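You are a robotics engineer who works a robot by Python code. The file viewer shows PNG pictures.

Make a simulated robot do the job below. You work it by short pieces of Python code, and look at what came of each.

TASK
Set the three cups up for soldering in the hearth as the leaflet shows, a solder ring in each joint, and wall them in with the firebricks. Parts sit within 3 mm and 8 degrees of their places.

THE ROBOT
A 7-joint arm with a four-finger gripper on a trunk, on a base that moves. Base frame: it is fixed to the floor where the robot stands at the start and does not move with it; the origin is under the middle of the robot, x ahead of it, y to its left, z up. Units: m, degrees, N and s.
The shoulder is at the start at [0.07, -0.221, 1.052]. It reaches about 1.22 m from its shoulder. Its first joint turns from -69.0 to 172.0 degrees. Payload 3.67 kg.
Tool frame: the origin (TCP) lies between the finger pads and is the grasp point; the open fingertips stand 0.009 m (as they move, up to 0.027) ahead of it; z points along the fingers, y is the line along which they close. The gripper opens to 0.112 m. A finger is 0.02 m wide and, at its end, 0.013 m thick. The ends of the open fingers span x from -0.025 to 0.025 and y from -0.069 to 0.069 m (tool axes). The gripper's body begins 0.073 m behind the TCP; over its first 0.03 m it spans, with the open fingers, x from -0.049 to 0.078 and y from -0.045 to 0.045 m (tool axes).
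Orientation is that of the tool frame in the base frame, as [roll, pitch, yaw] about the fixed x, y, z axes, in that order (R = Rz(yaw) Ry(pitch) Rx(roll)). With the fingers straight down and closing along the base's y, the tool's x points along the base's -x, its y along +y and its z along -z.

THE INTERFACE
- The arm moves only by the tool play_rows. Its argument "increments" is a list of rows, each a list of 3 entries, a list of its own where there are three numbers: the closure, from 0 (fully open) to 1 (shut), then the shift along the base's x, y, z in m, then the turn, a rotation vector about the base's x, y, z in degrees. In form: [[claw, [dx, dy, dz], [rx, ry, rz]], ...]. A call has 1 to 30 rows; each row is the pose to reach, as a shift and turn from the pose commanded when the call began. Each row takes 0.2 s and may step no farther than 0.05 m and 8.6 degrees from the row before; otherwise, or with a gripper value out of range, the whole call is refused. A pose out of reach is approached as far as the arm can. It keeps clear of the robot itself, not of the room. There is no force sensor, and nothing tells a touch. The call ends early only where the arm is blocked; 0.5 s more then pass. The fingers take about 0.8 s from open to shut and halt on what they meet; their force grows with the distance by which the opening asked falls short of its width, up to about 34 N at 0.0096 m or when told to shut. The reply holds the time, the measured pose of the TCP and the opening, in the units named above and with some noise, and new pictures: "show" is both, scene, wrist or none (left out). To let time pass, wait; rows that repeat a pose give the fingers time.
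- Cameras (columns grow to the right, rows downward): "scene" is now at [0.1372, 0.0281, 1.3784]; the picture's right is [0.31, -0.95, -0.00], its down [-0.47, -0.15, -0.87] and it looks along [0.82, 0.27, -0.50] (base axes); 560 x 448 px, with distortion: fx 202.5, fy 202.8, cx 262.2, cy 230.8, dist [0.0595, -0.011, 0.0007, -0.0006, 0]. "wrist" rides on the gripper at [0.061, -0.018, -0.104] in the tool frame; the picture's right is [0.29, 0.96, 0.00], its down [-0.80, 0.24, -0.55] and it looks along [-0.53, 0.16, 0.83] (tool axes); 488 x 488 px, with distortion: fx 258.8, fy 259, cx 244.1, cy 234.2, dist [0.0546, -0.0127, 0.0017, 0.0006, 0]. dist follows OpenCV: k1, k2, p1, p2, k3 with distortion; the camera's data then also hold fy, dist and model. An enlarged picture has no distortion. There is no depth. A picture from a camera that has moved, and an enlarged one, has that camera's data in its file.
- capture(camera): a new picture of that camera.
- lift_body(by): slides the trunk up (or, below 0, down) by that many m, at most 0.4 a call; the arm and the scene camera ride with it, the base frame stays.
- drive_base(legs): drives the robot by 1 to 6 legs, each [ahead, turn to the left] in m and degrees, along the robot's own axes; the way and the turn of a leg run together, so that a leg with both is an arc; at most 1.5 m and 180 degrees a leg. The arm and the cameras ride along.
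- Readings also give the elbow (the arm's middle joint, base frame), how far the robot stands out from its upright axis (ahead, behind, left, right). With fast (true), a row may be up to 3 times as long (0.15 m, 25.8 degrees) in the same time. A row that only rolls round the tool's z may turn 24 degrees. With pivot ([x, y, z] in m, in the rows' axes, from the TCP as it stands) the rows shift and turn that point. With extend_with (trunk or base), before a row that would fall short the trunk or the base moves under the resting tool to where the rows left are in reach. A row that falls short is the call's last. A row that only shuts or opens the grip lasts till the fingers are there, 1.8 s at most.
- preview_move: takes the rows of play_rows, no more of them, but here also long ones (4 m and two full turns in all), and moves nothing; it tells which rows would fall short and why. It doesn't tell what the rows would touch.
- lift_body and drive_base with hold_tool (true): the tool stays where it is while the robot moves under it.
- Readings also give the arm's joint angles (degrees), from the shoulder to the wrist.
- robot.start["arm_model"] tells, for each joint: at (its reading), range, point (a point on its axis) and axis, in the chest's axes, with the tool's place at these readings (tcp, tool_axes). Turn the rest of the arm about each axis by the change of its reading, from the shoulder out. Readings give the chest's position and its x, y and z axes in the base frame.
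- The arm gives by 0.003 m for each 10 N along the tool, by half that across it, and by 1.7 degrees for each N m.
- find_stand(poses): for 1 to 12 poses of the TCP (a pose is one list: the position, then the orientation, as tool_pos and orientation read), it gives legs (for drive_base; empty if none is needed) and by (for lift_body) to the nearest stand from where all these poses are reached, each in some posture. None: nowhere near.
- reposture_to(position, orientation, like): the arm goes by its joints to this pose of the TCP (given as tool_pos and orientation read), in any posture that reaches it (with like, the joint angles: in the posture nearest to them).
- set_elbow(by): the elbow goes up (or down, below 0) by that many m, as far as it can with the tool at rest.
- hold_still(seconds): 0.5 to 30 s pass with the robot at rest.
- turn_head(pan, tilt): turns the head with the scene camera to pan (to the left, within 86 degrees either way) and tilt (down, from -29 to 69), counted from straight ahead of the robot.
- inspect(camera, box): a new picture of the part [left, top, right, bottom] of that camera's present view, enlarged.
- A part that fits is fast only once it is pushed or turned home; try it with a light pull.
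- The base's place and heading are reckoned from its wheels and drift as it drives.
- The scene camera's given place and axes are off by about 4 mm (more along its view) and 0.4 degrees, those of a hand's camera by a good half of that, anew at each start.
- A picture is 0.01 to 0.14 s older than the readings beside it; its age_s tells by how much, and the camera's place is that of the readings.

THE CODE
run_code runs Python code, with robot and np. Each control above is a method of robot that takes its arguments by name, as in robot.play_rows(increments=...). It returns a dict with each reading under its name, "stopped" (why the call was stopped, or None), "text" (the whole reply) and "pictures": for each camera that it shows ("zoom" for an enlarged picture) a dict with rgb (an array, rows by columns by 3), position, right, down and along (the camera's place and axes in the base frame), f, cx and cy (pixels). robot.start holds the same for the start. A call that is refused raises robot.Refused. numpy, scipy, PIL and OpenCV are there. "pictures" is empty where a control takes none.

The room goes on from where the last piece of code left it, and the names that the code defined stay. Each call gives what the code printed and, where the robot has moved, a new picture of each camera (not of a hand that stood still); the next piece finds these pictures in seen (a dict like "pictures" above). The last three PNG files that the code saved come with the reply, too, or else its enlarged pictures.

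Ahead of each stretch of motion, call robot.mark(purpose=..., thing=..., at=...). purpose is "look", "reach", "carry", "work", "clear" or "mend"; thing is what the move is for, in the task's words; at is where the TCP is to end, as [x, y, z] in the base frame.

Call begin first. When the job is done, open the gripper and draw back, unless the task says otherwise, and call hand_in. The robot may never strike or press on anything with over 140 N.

Request:
begin()

```text
The code runs in /workdir/runs/start0.
time_s: 0.0
tool_pos: [0.6694, -0.2982, 1.0609]
orientation: [179.9, 0.0, -180.0]
gripper_width: 0.1117
joint angles: [162.6, 13.9, 2.5, 108.1, -17.1, -55.8, 8.0]
elbow: [0.2596, -0.3442, 1.5217]
trunk travel left (down, up): [-0.5, 0.34]
robot x, y, heading: [-0.0051, -0.0009, 0.1]
stands out: [0.729, 0.28, 0.3, 0.418]
chest position: [0.0005, -0.0003, 1.0514]
chest axes: [[1.0, 0.0, -0.0001], [0.0, 1.0, 0.0004], [0.0001, -0.0004, 1.0]]
head pan, tilt: [18.2, 29.8]
at 0 s; pictures: scene, wrist
```

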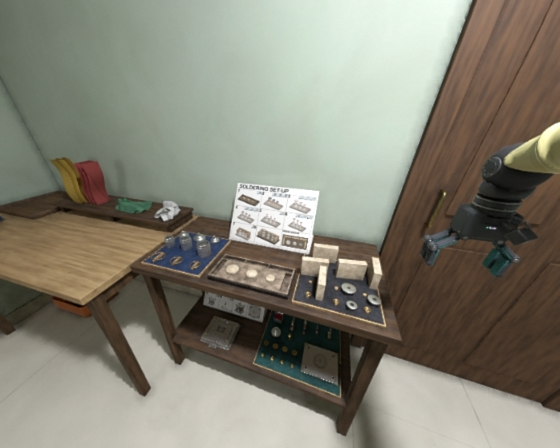

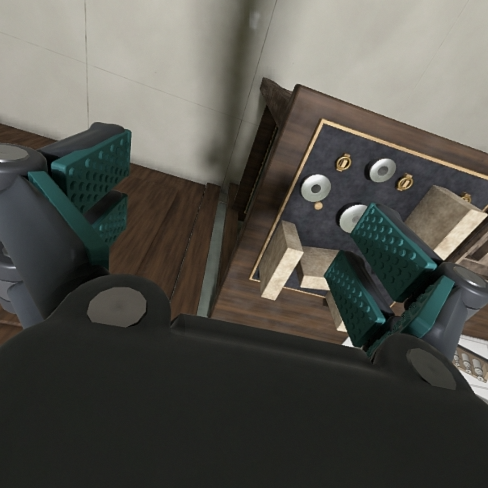

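```python
from PIL import Image
import cv2
print(robot.start.keys())
print(robot.start['arm_model'])
def save(p,name,scale=1):
    im=Image.fromarray(p['rgb'])
    if scale!=1: im=im.resize((int(im.width*scale),int(im.height*scale)),Image.LANCZOS)
    im.save(name)
r=robot.inspect(camera='scene',box=[225,178,325,258]); z=r['pictures']['zoom']; print({k:v for k,v in z.items() if k!='rgb'}, z['rgb'].shape); save(z,'a.png',2)
r=robot.inspect(camera='scene',box=[135,215,245,290]); save(r['pictures']['zoom'],'b.png',2)
r=robot.inspect(camera='scene',box=[285,235,395,330]); save(r['pictures']['zoom'],'c.png',2)
```

```text
dict_keys(['stopped', 'text', 'time_s', 'tool_pos', 'orientation', 'gripper_width', 'joint angles', 'elbow', 'trunk travel left (down, up)', 'robot x, y, heading', 'stands out', 'chest position', 'chest axes', 'head pan, tilt', 'pictures', 'arm_model'])
{'at': [162.6, 13.94, 2.5, 108.06, -17.07, -55.81, 7.96], 'range': [[-66.0, 170.0], [-23.0, 147.0], [-147.0, 147.0], [2.0, 144.0], [-164.0, 164.0], [-115.0, 115.0], [-172.0, 172.0]], 'point': [[0.0698, -0.1358, 0.0001], [0.0698, -0.2211, 0.0002], [0.1151, -0.2586, 0.1447], [0.2557, -0.3446, 0.4713], [0.4025, -0.3349, 0.414], [0.6699, -0.2975, 0.2307], [0.67, -0.2975, 0.1757]], 'axis': [[0.0, -1.0, 0.0004], [0.9543, -0.0001, -0.2989], [0.2901, -0.2405, 0.9263], [0.0304, 0.9697, 0.2423], [0.8195, 0.1146, -0.5615], [0.1389, -0.9903, 0.0006], [0.0005, -0.0005, -1.0]], 'slides': [False, False, False, False, False, False, False], 'tcp': [0.67, -0.2976, 0.0092], 'tool_axes': [[-1.0, -0.0004, -0.0005], [-0.0004, 1.0, -0.0005], [0.0005, -0.0005, -1.0]]}
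{'position': array([0.1372, 0.0281, 1.3784]), 'right': array([ 3.124e-01, -9.500e-01, -4.000e-04]), 'down': array([-0.4717, -0.1548, -0.868 ]), 'along': array([ 0.8245,  0.2713, -0.4965]), 'f': 1133.5, 'cx': 209.0, 'cy': 293.7, 'age_s': 0.022} (445, 560, 3)
at 0 s; pictures: a.png, b.png, c.png
```

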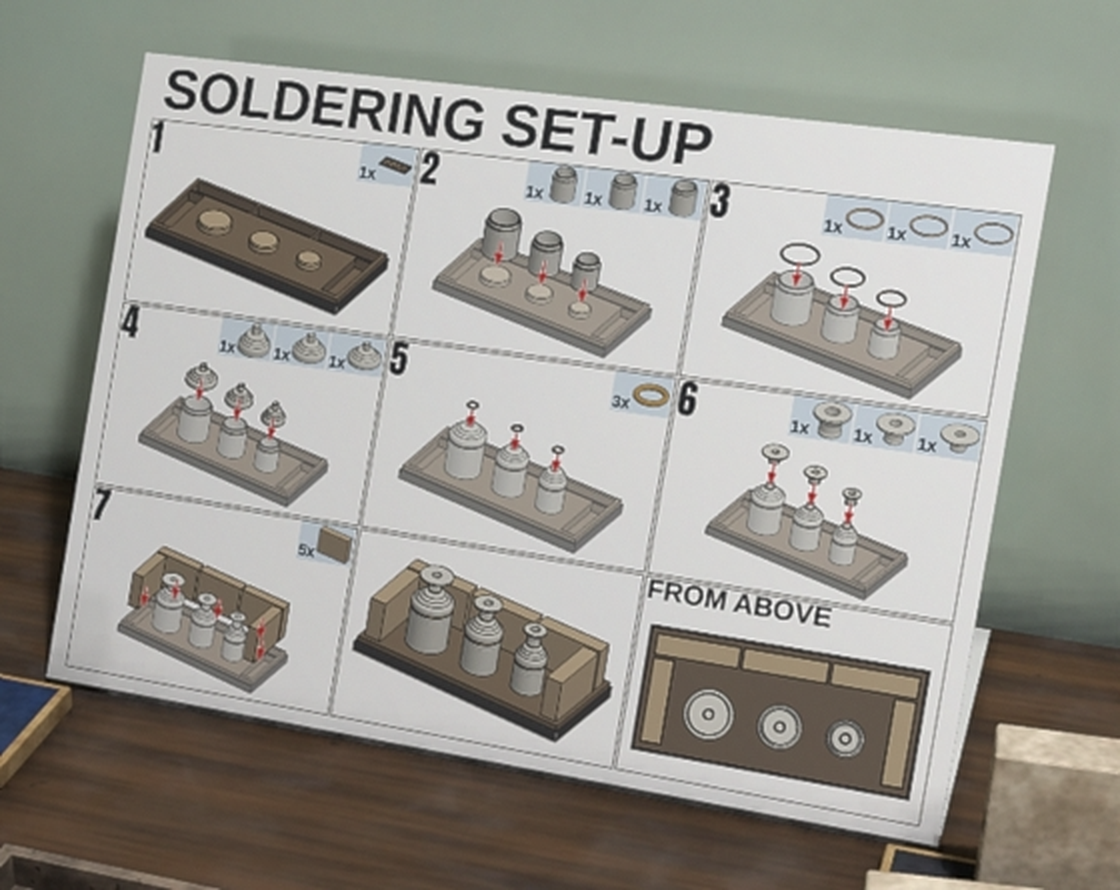

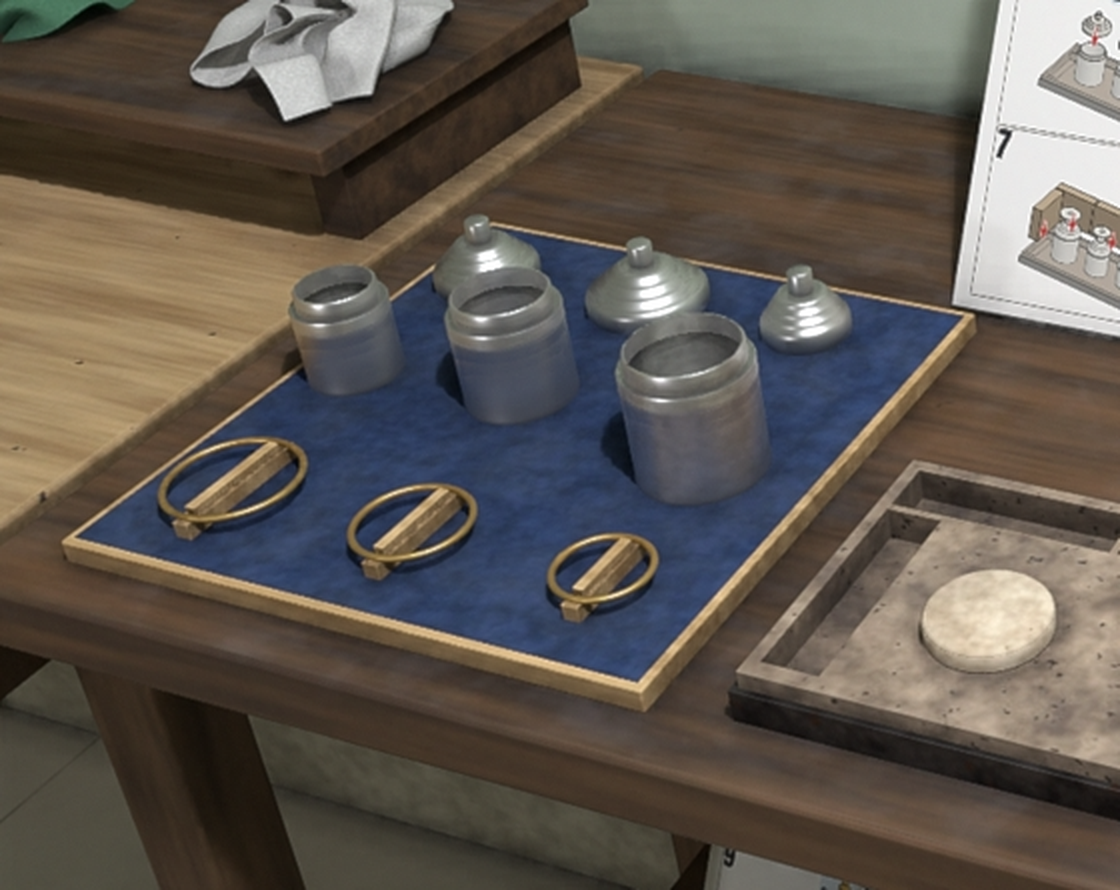

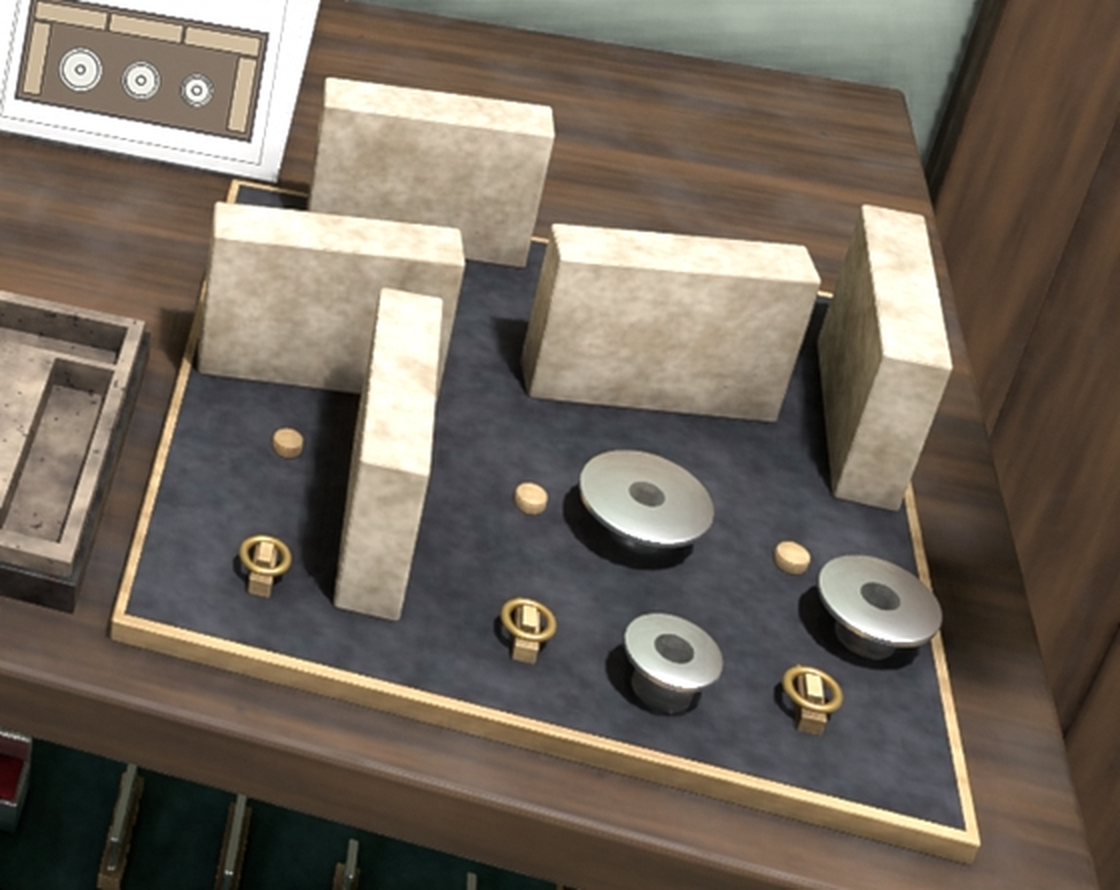

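```python
def zoom(cam,box,name,scale=2):
    r=robot.inspect(camera=cam,box=box); z=r['pictures']['zoom']; save(z,name,scale); return z
zoom('scene',[232,183,282,223],'a.png')
zoom('scene',[272,188,322,228],'b.png')
zoom('scene',[205,240,305,305],'c.png')
```

```text
at 0 s; pictures: a.png, b.png, c.png
```

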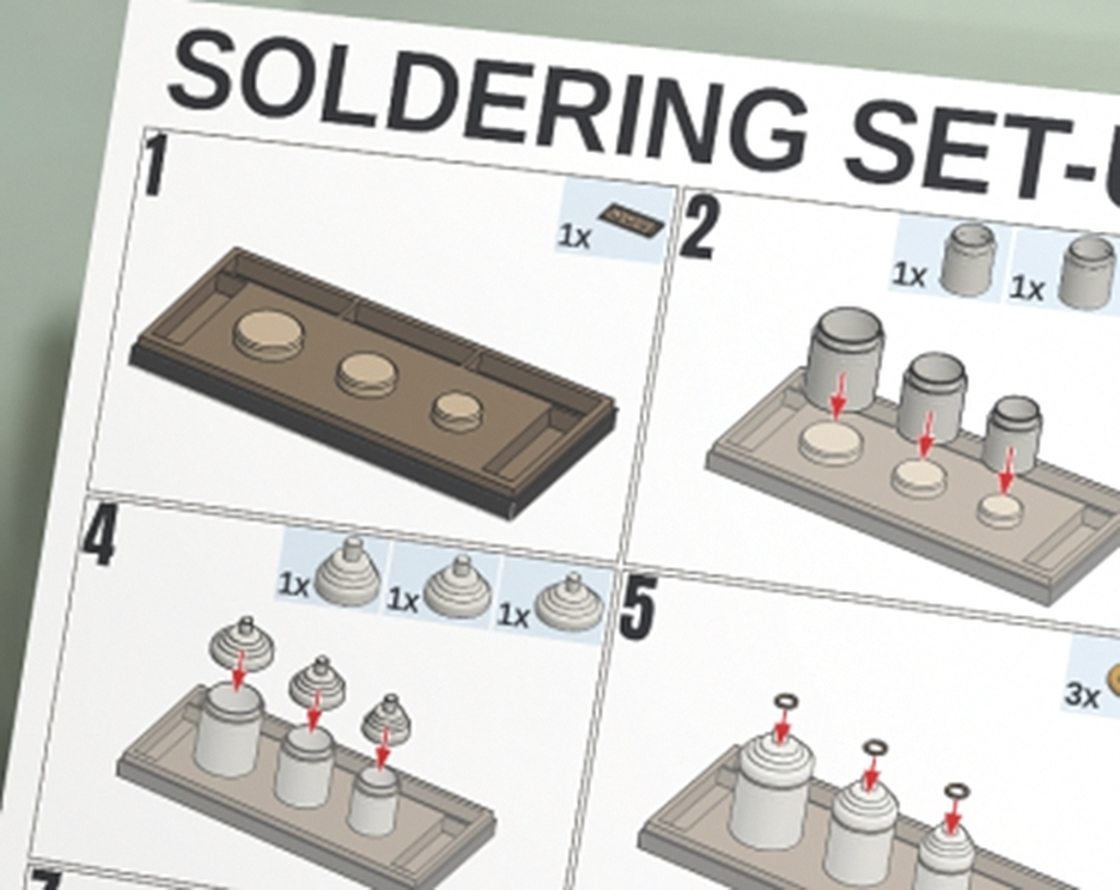

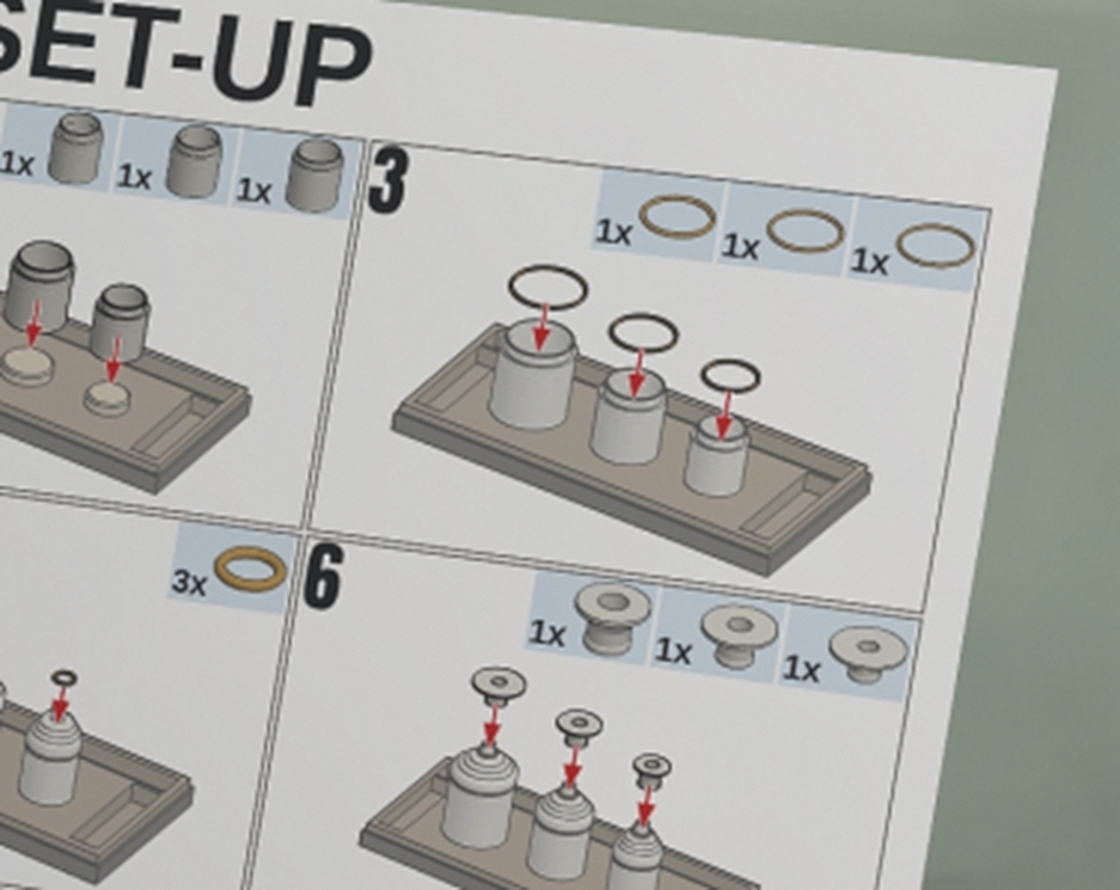

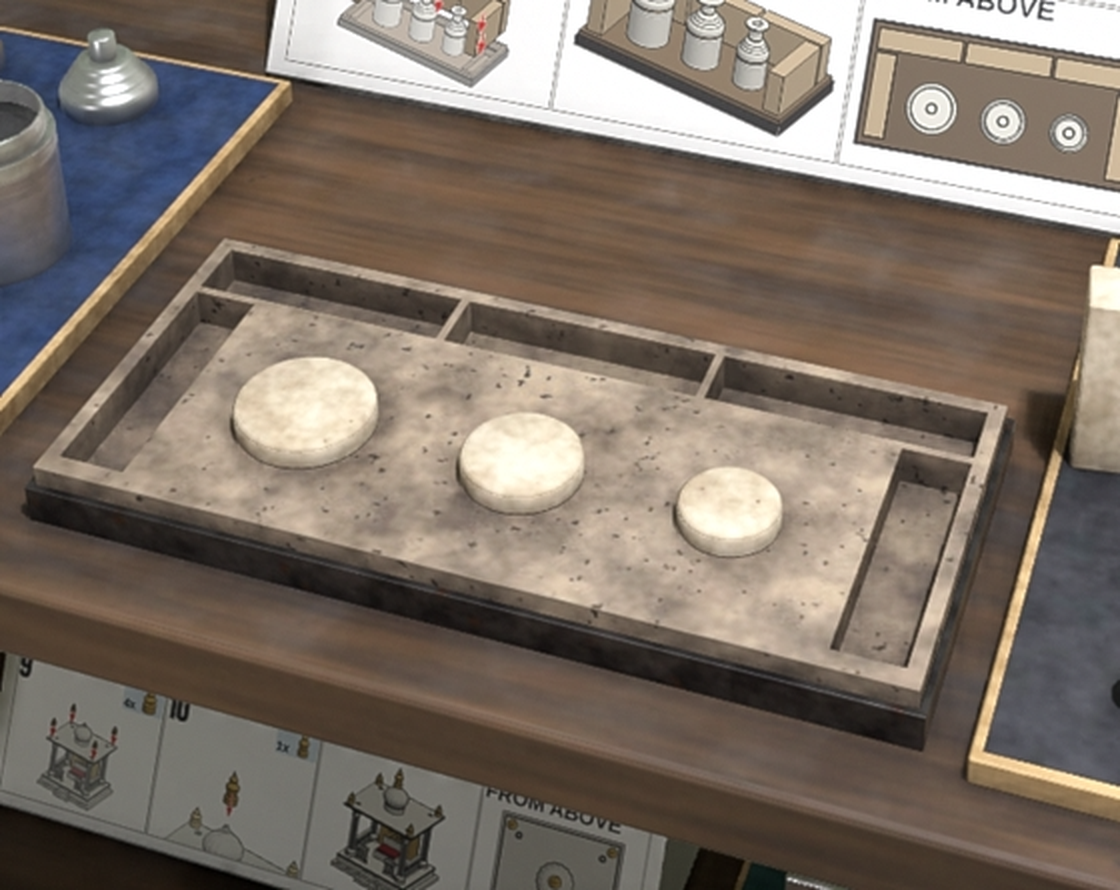

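```python
zoom('scene',[228,212,278,252],'a.png')
zoom('scene',[268,215,318,255],'b.png')
zoom('scene',[170,280,370,420],'c.png')
```

```text
at 0 s; pictures: a.png, b.png, c.png
```

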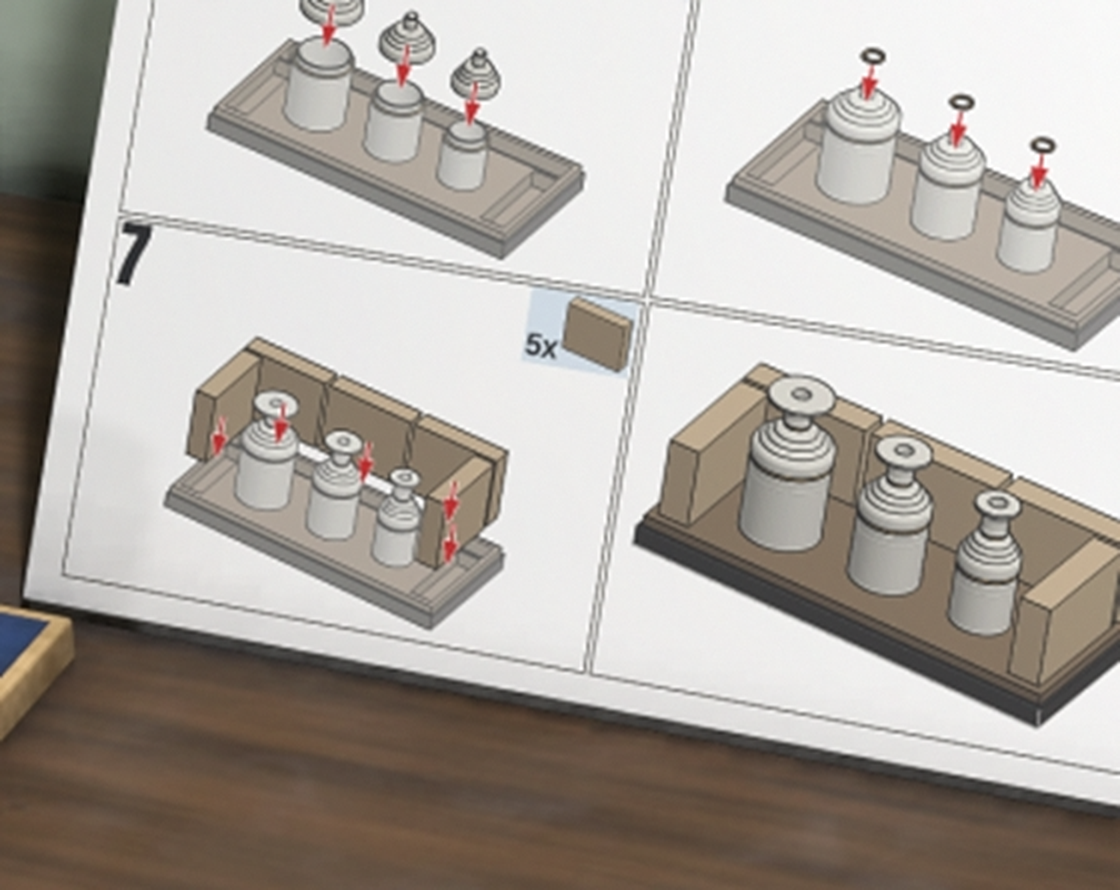

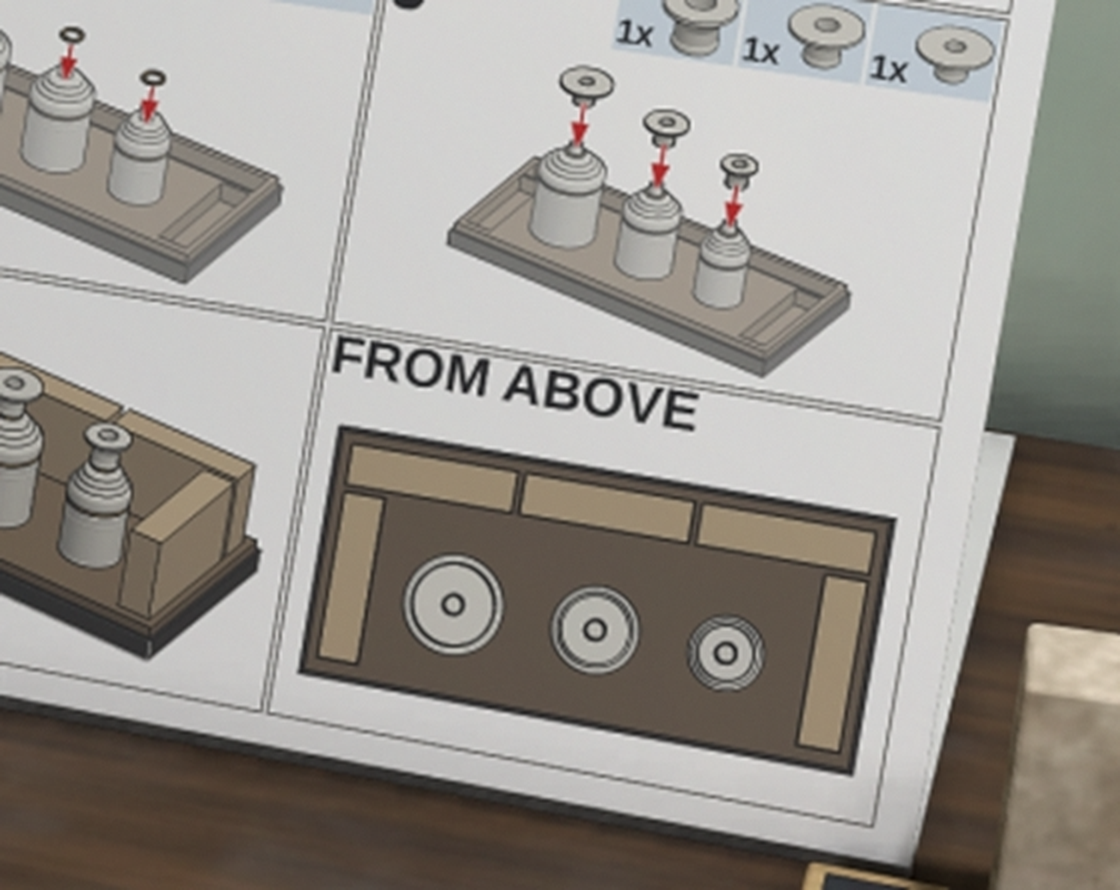

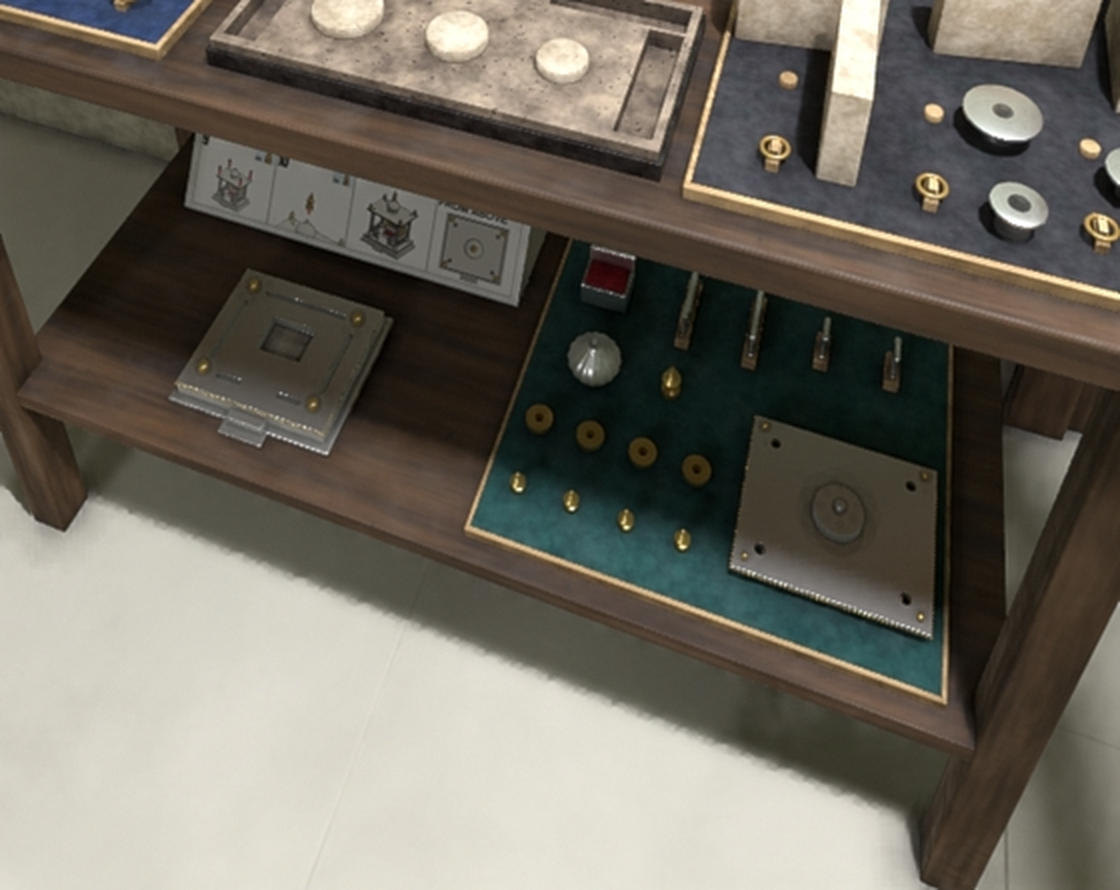

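```python
for c in ['scene','wrist']:
    p=robot.start['pictures'][c]; print({k:v for k,v in p.items() if k!='rgb'})
zw=zoom('wrist',[240,90,488,338],'a.png')
print({k:v for k,v in zw.items() if k!='rgb'}, zw['rgb'].shape)
zs=zoom('scene',[285,235,395,330],'b.png')
print({k:v for k,v in zs.items() if k!='rgb'}, zs['rgb'].shape)
print(robot.start['text'])
```

```text
{'position': array([0.1372, 0.0281, 1.3784]), 'right': array([ 3.124e-01, -9.500e-01, -4.000e-04]), 'down': array([-0.4717, -0.1548, -0.868 ]), 'along': array([ 0.8245,  0.2713, -0.4965]), 'f': 202.5, 'cx': 262.2, 'cy': 230.8, 'fy': 202.8, 'dist': array([ 0.0595, -0.011 ,  0.0007, -0.0006,  0.    ]), 'model': 'radial', 'age_s': 0.022}
{'position': array([ 0.6089, -0.3162,  1.1631]), 'right': array([-2.881e-01,  9.576e-01,  1.000e-04]), 'down': array([0.7965, 0.2396, 0.5551]), 'along': array([ 0.5315,  0.16  , -0.8318]), 'f': 258.8, 'cx': 244.1, 'cy': 234.2, 'fy': 259.0, 'dist': array([ 0.0546, -0.0127,  0.0017,  0.0006,  0.    ]), 'model': 'radial', 'age_s': 0.025}
{'position': array([ 0.6089, -0.3162,  1.1631]), 'right': array([-2.881e-01,  9.576e-01,  1.000e-04]), 'down': array([0.7965, 0.2396, 0.5551]), 'along': array([ 0.5315,  0.16  , -0.8318]), 'f': 515.6, 'cx': 13.9, 'cy': 283.4, 'age_s': 0.025} (488, 488, 3)
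{'position': array([0.1372, 0.0281, 1.3784]), 'right': array([ 3.124e-01, -9.500e-01, -4.000e-04]), 'down': array([-0.4717, -0.1548, -0.868 ]), 'along': array([ 0.8245,  0.2713, -0.4965]), 'f': 964.6, 'cx': -83.4, 'cy': -19.4, 'age_s': 0.022} (445, 560, 3)
time_s: 0.0
tool_pos: [0.6694, -0.2982, 1.0609]
orientation: [179.9, 0.0, -180.0]
gripper_width: 0.1117
joint angles: [162.6, 13.9, 2.5, 108.1, -17.1, -55.8, 8.0]
elbow: [0.2596, -0.3442, 1.5217]
trunk travel left (down, up): [-0.5, 0.34]
robot x, y, heading: [-0.0051, -0.0009, 0.1]
stands out: [0.729, 0.28, 0.3, 0.418]
chest position: [0.0005, -0.0003, 1.0514]
chest axes: [[1.0, 0.0, -0.0001], [0.0, 1.0, 0.0004], [0.0001, -0.0004, 1.0]]
head pan, tilt: [18.2, 29.8]
at 0 s; pictures: a.png, b.png
```

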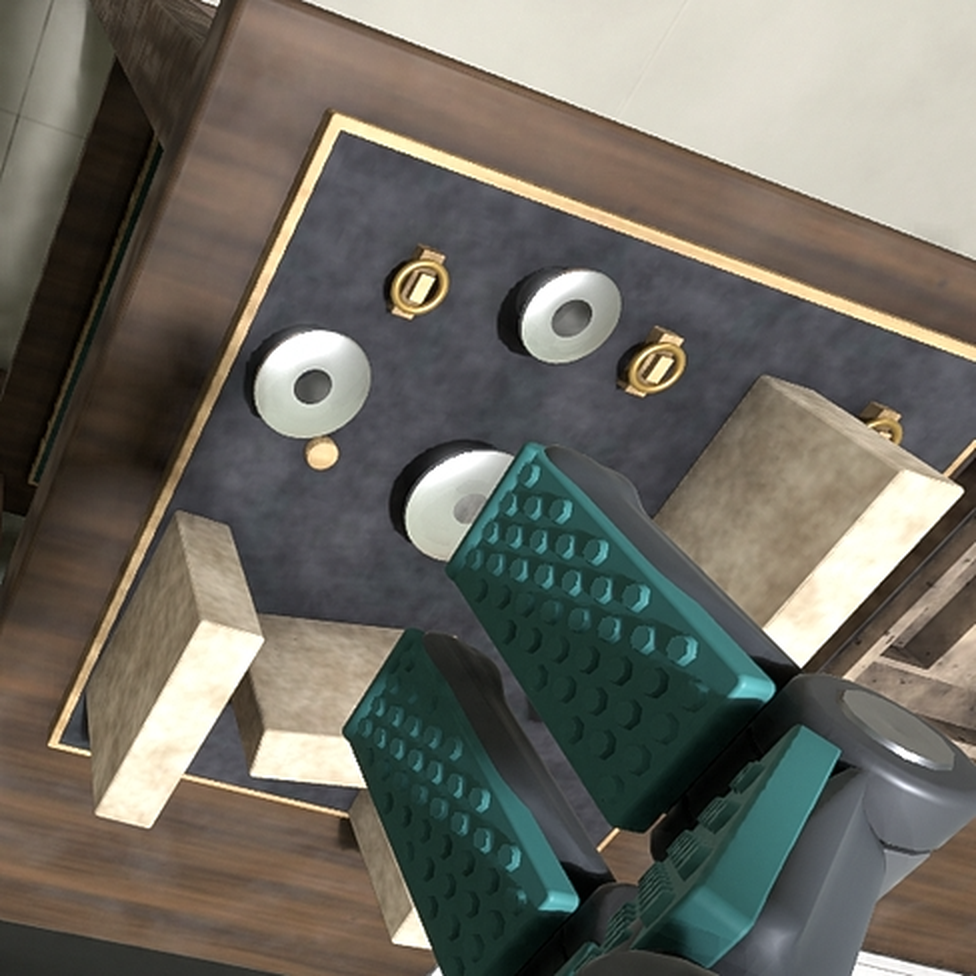

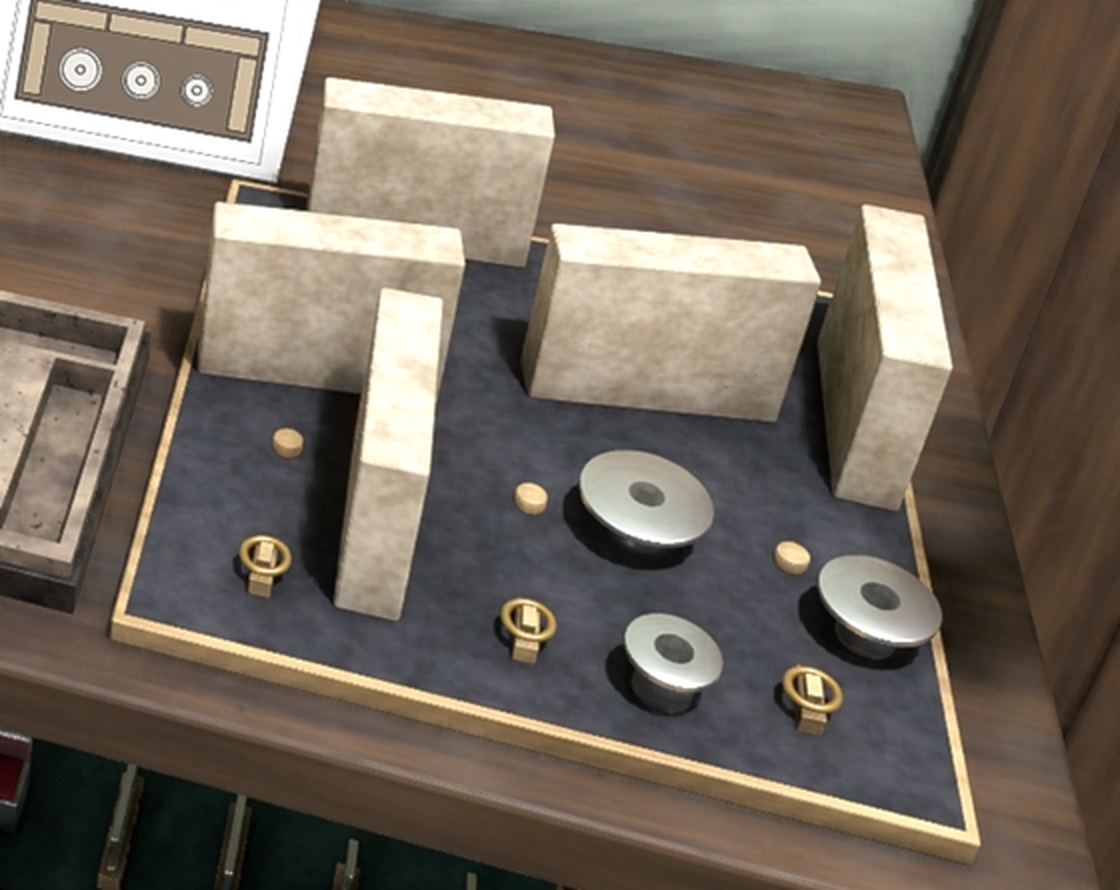

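```python
np.set_printoptions(precision=4,suppress=True,linewidth=150)
def ray(p,u,v,s=1):
    u=u/s-0.5 if s!=1 else u; v=v/s-0.5 if s!=1 else v
    x=(u-p['cx'])/p['f']; y=(v-p['cy'])/p.get('fy',p['f'])
    if 'dist' in p:
        K=np.array([[p['f'],0,p['cx']],[0,p['fy'],p['cy']],[0,0,1]])
        x,y=cv2.undistortPointsIter(np.array([[[u,v]]],float),K,np.array(p['dist']),None,None,(3,50,1e-9))[0,0]
    d=p['along']+x*p['right']+y*p['down']
    return np.array(p['position']),d/np.linalg.norm(d)
def onz(p,u,v,z,s=1):
    o,d=ray(p,u,v,s); return o+d*(z-o[2])/d[2]
def tri(*rays):
    A=np.zeros((3,3));b=np.zeros(3)
    for o,d in rays:
        M=np.eye(3)-np.outer(d,d);A+=M;b+=M@o
    X=np.linalg.solve(A,b)
    return X,[float(np.round(np.linalg.norm(np.cross(X-o,d))*1000,1)) for o,d in rays]
def proj(p,X,s=1):
    X=np.atleast_2d(X)-p['position']
    z=X@p['along'];x=X@p['right']/z;y=X@p['down']/z
    if 'dist' in p:
        k1,k2,p1,p2,k3=p['dist'];r2=x*x+y*y;g=1+k1*r2+k2*r2**2+k3*r2**3
        x,y=x*g+2*p1*x*y+p2*(r2+2*x*x),y*g+p1*(r2+2*y*y)+2*p2*x*y
    u=np.stack([x*p['f']+p['cx'],y*p.get('fy',p['f'])+p['cy']],1)
    return (u+0.5)*s if s!=1 else u
pairs={'trayFRtop':((979,843),(331,112)),'footM':((879,596),(312,386)),'footS':((673,649),(572,317)),'ring3':((813,689),(420,288)),'ring2':((528,620),(657,367)),
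'peg':((793,553),(321,454)),'b5 top front left':((883,359),(263,638)),'b5 top front right':((951,368),(201,620)),'b5 top back left':((864,206),(152,827)),'b5 top back right':((924,215),(95,814)),'b5 bot front r':((899,508),(178,511)),
'b3 top front r':((424,474),(905,469)),'b3 top front l':((360,462),(964,489)),'b3 bot front r':((399,619),(762,376)),'b4 top front r':((821,282),(262,731)),'b4 top back r':((806,246),(252,776))}
for k,(a,b) in pairs.items():
    print(k,*tri(ray(zs,*a,2),ray(zw,*b,2)))
```

```text
trayFRtop [ 0.6415 -0.2046  0.8094] [2.2, 2.2]
footM [ 0.7219 -0.1786  0.8311] [2.0, 2.0]
footS [ 0.674  -0.1064  0.8308] [1.6, 1.6]
ring3 [ 0.6819 -0.155   0.8198] [1.3, 1.3]
ring2 [ 0.6836 -0.0595  0.8186] [1.4, 1.4]
peg [ 0.7521 -0.1564  0.8146] [2.3, 2.3]
b5 top front left [ 0.7945 -0.1757  0.8822] [1.4, 1.4]
b5 top front right [ 0.7934 -0.199   0.8838] [2.5, 2.5]
b5 top back left [ 0.8925 -0.18    0.8844] [2.1, 2.1]
b5 top back right [ 0.8931 -0.2032  0.8841] [2.7, 2.7]
b5 bot front r [ 0.7919 -0.1987  0.8132] [2.3, 2.3]
b3 top front r [ 0.6767 -0.0136  0.8831] [1.6, 1.6]
b3 top front l [0.6767 0.0087 0.8829] [0.9, 0.9]
b3 bot front r [ 0.677  -0.0151  0.8109] [1.1, 1.1]
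b4 top front r [ 0.8348 -0.1582  0.8826] [2.3, 2.3]
b4 top back r [ 0.855  -0.1539  0.8849] [2.1, 2.1]
at 0 s; pictures: none, as the robot has not moved
```

```python
zl=robot.inspect(camera='scene',box=[135,215,245,290])['pictures']['zoom']
zh=robot.inspect(camera='scene',box=[205,240,305,305])['pictures']['zoom']
print(zl['rgb'].shape,zh['rgb'].shape)
for k,(u,v,z) in {'trayFL':(63,543,.81),'trayFR':(644,695,.81),'trayBR':(976,314,.81),'ringL':(233,481,.82),'ringM':(412,525,.82),'ringS':(603,571,.82),'bodyL':(697,460,.81),'bodyM':(520,385,.81),'bodyS':(353,365,.81),'domeM':(486,272,.815),'domeL':(647,295,.815),'domeS':(806,322,.815),'leaflet BL':(953,304,.8)}.items():
    print(k,onz(zl,u,v,z,2))
for k,(u,v,z) in {'FL':(34,467,.825),'FR':(921,692,.825),'BR':(1007,406,.825),'BL':(225,240,.825),'bossL':(306,403,.835),'bossM':(522,455,.835),'bossS':(730,503,.835),'FRbot':(922,748,.8),'leafBL':(267,75,.8),'table front':(0,600,.8),'tf2':(1000,850,.8)}.items():
    print(k,onz(zh,u,v,z,2))
print(onz(zs,277,180,.8,2), onz(zs,905,92,.8,2))
```

```text
(445, 560, 3) (445, 560, 3)
trayFL [0.653  0.7552 0.81  ]
trayFR [0.6491 0.4653 0.81  ]
trayBR [0.9415 0.4643 0.81  ]
ringL [0.7014 0.706  0.82  ]
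ringM [0.6999 0.611  0.82  ]
ringS [0.6989 0.5158 0.82  ]
bodyL [0.7898 0.53   0.81  ]
bodyM [0.8161 0.6433 0.81  ]
bodyS [0.8054 0.7308 0.81  ]
domeM [0.8925 0.7183 0.815 ]
domeL [0.8989 0.6266 0.815 ]
domeS [0.9014 0.5373 0.815 ]
leaflet BL [0.9608 0.4875 0.8   ]
FL [0.6577 0.4272 0.825 ]
FR [0.6536 0.1046 0.825 ]
BR [0.7988 0.1035 0.825 ]
BL [0.8015 0.4254 0.825 ]
bossL [0.7091 0.3443 0.835 ]
bossM [0.7074 0.2598 0.835 ]
bossS [0.7069 0.1833 0.835 ]
FRbot [0.6539 0.1028 0.8   ]
leafBL [0.957  0.4856 0.8   ]
table front [0.6181 0.4204 0.8   ]
tf2 [0.6223 0.0717 0.8   ]
[0.9572 0.0629 0.8   ] [ 1.1439 -0.2495  0.8   ]
at 0 s; pictures: 013_zoom.png, 014_zoom.png
```

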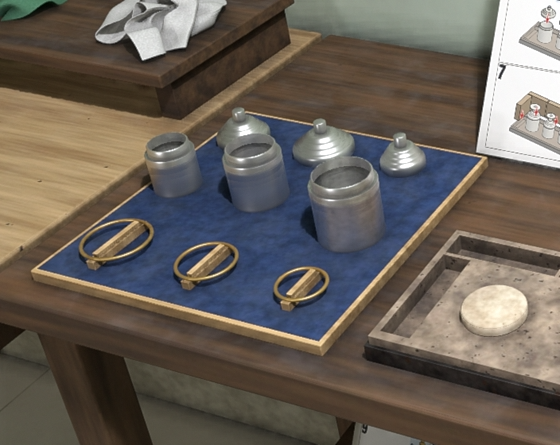

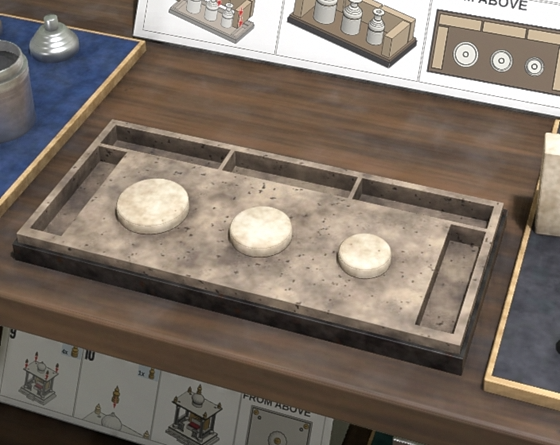

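```python
zg=zoom('scene',[410,180,540,290],'a.png')
from scipy.spatial.transform import Rotation as Rot
def Rz(a): return Rot.from_euler('z',a,degrees=True).as_matrix()
R0=np.diag([-1.,1,-1])   # tool down, closing along y
def stand_test(bx,by,h,dz,pts):
    # express world poses in the present frame as if the base stood at bx,by,h
    p0=np.array(robot.start['tool_pos']); out=[]
    for name,P,yaw in pts:
        q=Rz(-h)@(np.array(P)-[bx,by,0])-[0,0,dz]
        rows=[[0,list(q-p0),[0,0,yaw-h]]]
        r=robot.preview_move(increments=rows)
        print(name,q,r['text'].replace('\n',' | ')[:300])
pts=[('domeM',(0.89,0.72,0.84),0),('ringL',(0.70,0.706,0.84),0),('hearth',(0.71,0.26,0.86),0),('hearthHi',(0.71,0.26,1.02),0),('ring3',(0.68,-0.155,0.84),0),('brickback',(0.93,0.0,0.89),90),('brickback',(0.93,0.0,0.89),-90),('slot',(0.785,0.37,0.89),90),('slot',(0.785,0.37,0.89),-90)]
stand_test(0.12,0.33,25,-0.1,pts)
```

```text
domeM [0.8627 0.028  0.94  ] every row is in reach
ringL [0.6846 0.0957 0.94  ] every row is in reach
hearth [ 0.5051 -0.3128  0.96  ] every row is in reach
hearthHi [ 0.5051 -0.3128  1.12  ] every row is in reach
ring3 [ 0.3026 -0.6762  0.94  ] every row is in reach
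brickback [ 0.5946 -0.6414  0.99  ] every row is in reach
brickback [ 0.5946 -0.6414  0.99  ] every row is in reach
slot [ 0.6196 -0.2448  0.99  ] every row is in reach
slot [ 0.6196 -0.2448  0.99  ] every row is in reach
at 0 s; pictures: scene, wrist, a.png
```

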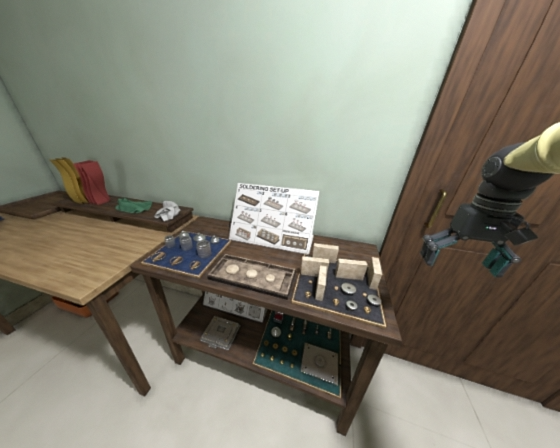

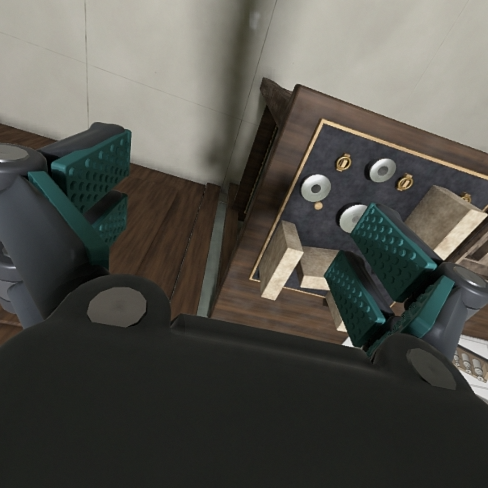

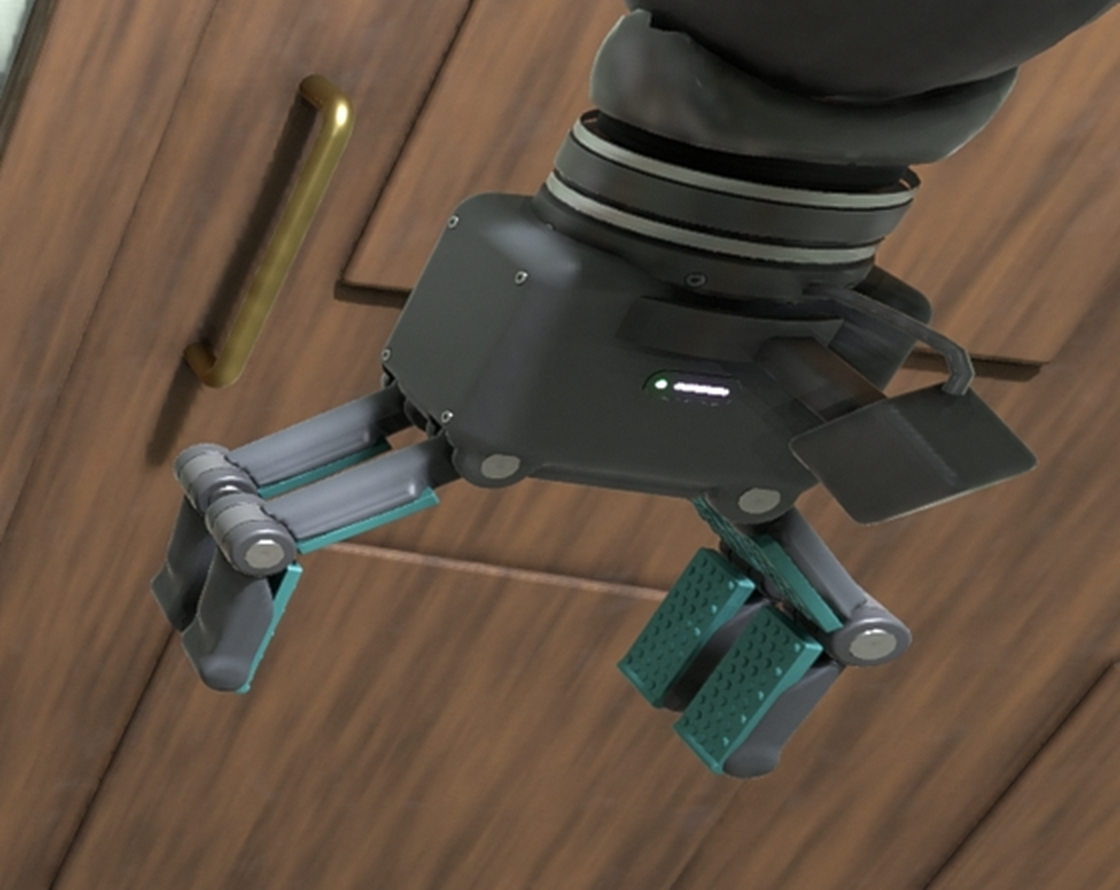

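```python
def Rof(o): return Rot.from_euler('xyz',o,degrees=True).as_matrix()
P0=np.array(robot.start['tool_pos']);Rt=Rof(robot.start['orientation'])
def tool_plane(p,u,v,s,axis,val,P,R):
    o,d=ray(p,u,v,s); o=R.T@(o-P); d=R.T@d
    return o+d*(val-o[axis])/d[axis]
w0=robot.start['pictures']['wrist']
for k,(a,b) in {'pivot+':((500,465),(432,368)),'pivot-':((759,500),(117,307)),'knuckle-':((871,645),(8,152)),'knuckle+':((263,553),(466,282)),'tip- near':((717,771),(131,131)),'padtop- near':((822,645),(52,163))}.items():
    X,e=tri(ray(zg,*a,2),ray(w0,*b)); print(k,Rt.T@(X-P0),e, tool_plane(zg,*a,2,0,0.025,P0,Rt))
print(tool_plane(zw,530,443,2,0,0.025,P0,Rt),tool_plane(zw,530,443,2,1,0.056,P0,Rt))
for uv in [(530,443),(446,570),(405,630),(342,733),(770,692),(618,830)]:
    print(uv,tool_plane(zw,*uv,2,1,0.056,P0,Rt))
print('cam in tool',Rt.T@(w0['position']-P0))
```

```text
pivot+ [ 0.0237  0.0295 -0.076 ] [1.6, 1.6] [ 0.025   0.0309 -0.0784]
pivot- [ 0.025  -0.0263 -0.077 ] [1.6, 1.6] [ 0.025  -0.0249 -0.0785]
knuckle- [ 0.0284 -0.0628 -0.0428] [0.1, 0.1] [ 0.025  -0.0654 -0.0409]
knuckle+ [ 0.0217  0.0702 -0.038 ] [0.9, 0.9] [ 0.025   0.0724 -0.0407]
tip- near [ 0.0248 -0.0537  0.0066] [0.3, 0.3] [ 0.025  -0.0531  0.0064]
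padtop- near [ 0.0267 -0.0555 -0.0396] [0.6, 0.6] [ 0.025  -0.0561 -0.0387]
[0.025  0.0537 0.006 ] [0.0239 0.056  0.0095]
(530, 443) [0.0239 0.056  0.0095]
(446, 570) [0.0042 0.056  0.0101]
(405, 630) [-0.0065  0.056   0.0107]
(342, 733) [-0.026   0.056   0.0103]
(770, 692) [ 0.0251  0.056  -0.0376]
(618, 830) [ 0.0057  0.056  -0.0356]
cam in tool [ 0.0605 -0.0178 -0.1022]
at 0 s; pictures: none, as the robot has not moved
```

```python
for i in range(4):
    r=robot.capture(camera='wrist'); p=r['pictures']['wrist']
    print(r.keys() if i==0 else '',p['position'],p['right'],p['along'],r.get('tool_pos'),r.get('orientation'))
print(r['text'])
V0={}
for k,b in {'L1':[138,218,231,292],'H':[207,236,300,310],'R1':[288,236,381,310],'R2':[300,255,393,329]}.items():
    V0[k]=robot.inspect(camera='scene',box=b)['pictures']['zoom']
z=zoom('scene',[160,224,220,272],'a.png')
z=zoom('scene',[330,272,390,320],'b.png')
```

```text
dict_keys(['stopped', 'text', 'taken', 'pictures']) [ 0.6089 -0.3162  1.1631] [-0.2881  0.9576  0.0001] [ 0.5315  0.16   -0.8318] None None
 [ 0.6089 -0.3162  1.1631] [-0.2881  0.9576  0.0001] [ 0.5315  0.16   -0.8318] None None
 [ 0.6089 -0.3162  1.1631] [-0.2881  0.9576  0.0001] [ 0.5315  0.16   -0.8318] None None
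 [ 0.6089 -0.3162  1.1631] [-0.2881  0.9576  0.0001] [ 0.5315  0.16   -0.8318] None None
taken
at 0 s; pictures: a.png, b.png
```

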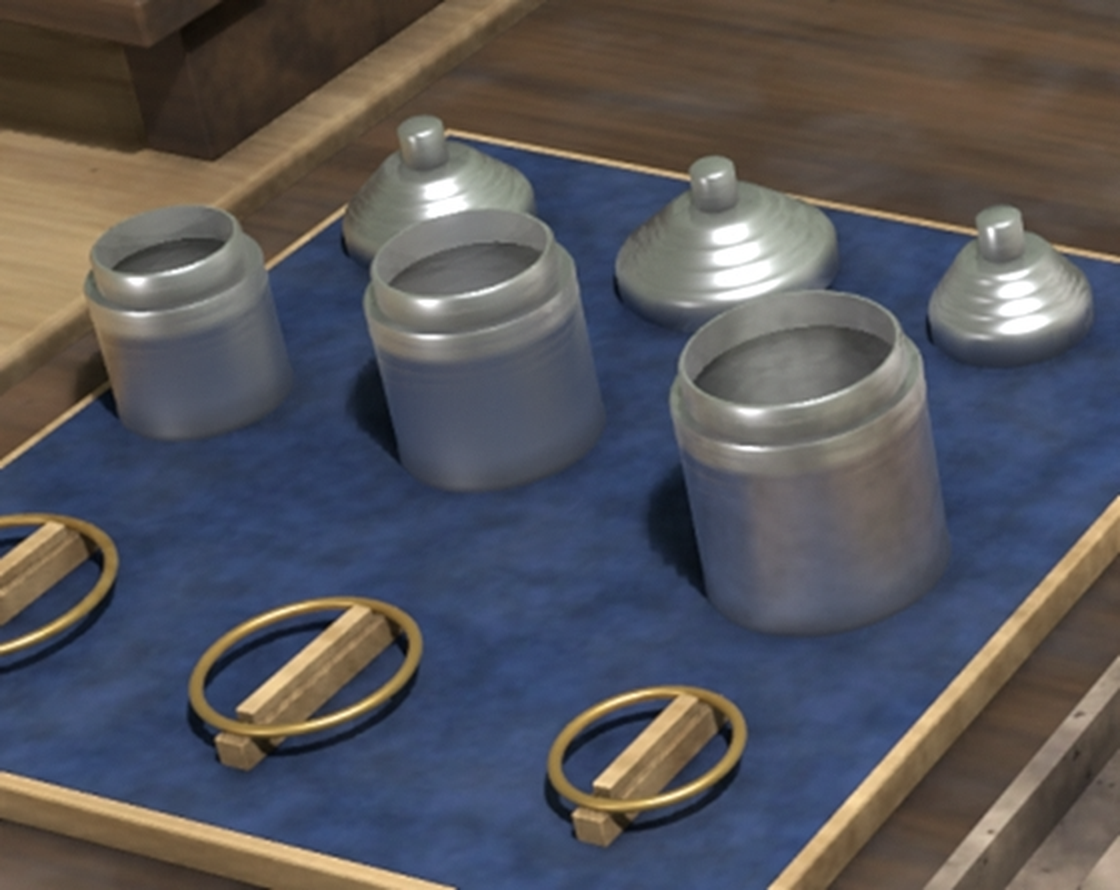

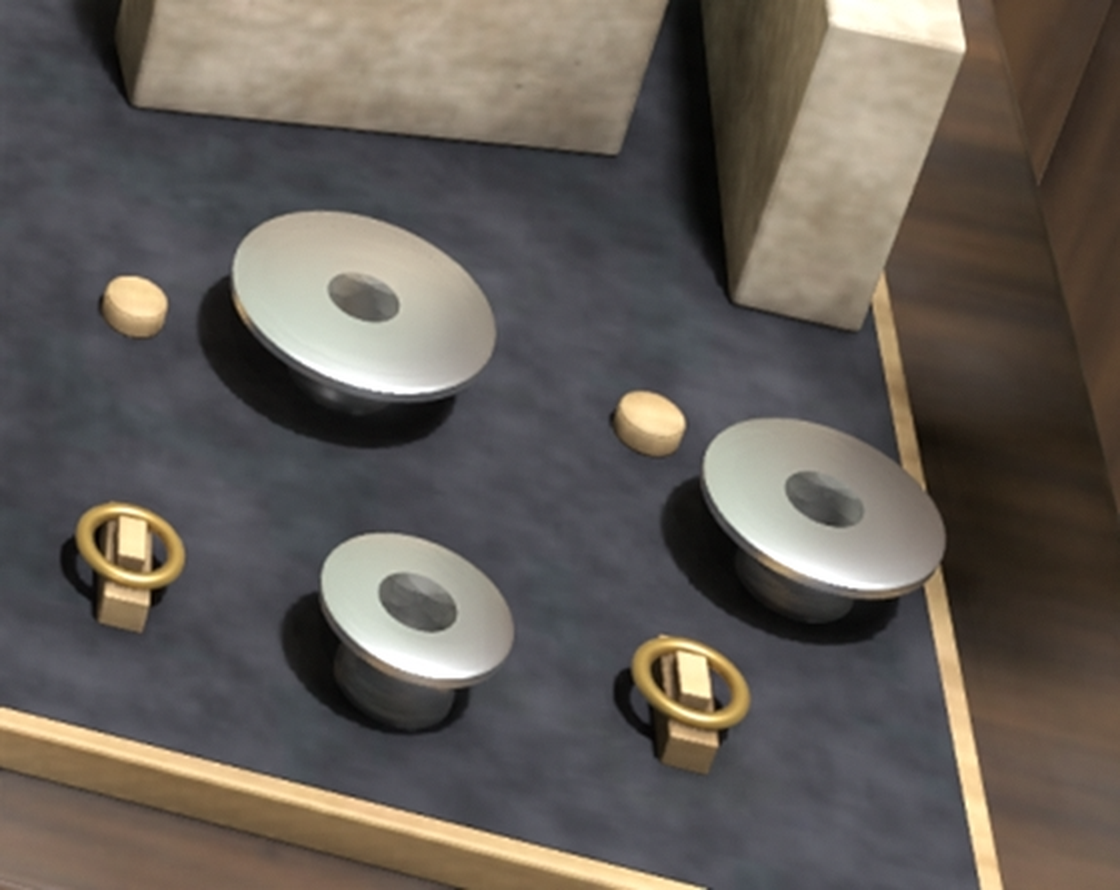

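```python
robot.mark(purpose='reach',thing='the cup parts on the left tray (drive to a stand that reaches both trays and the hearth)',at=[0.85,0.34,1.06])
r=robot.drive_base(legs=[[0,68],[0.355,0],[0,-43]])
print(r['text'])
```

```text
time_s: 7.3
tool_pos: [0.8719, 0.3321, 1.0611]
orientation: [179.9, 0.0, -155.8]
gripper_width: 0.1117
joint angles: [162.6, 13.9, 2.5, 108.0, -17.0, -55.9, 7.9]
elbow: [0.5134, 0.1186, 1.5231]
trunk travel left (down, up): [-0.5, 0.34]
robot x, y, heading: [0.1425, 0.3299, 24.1]
stands out: [0.729, 0.28, 0.3, 0.418]
chest position: [0.1377, 0.3303, 1.052]
chest axes: [[0.9123, 0.4094, -0.0002], [-0.4094, 0.9123, 0.0001], [0.0003, 0.0, 1.0]]
head pan, tilt: [18.2, 29.8]
at 7 s; pictures: scene, wrist
```

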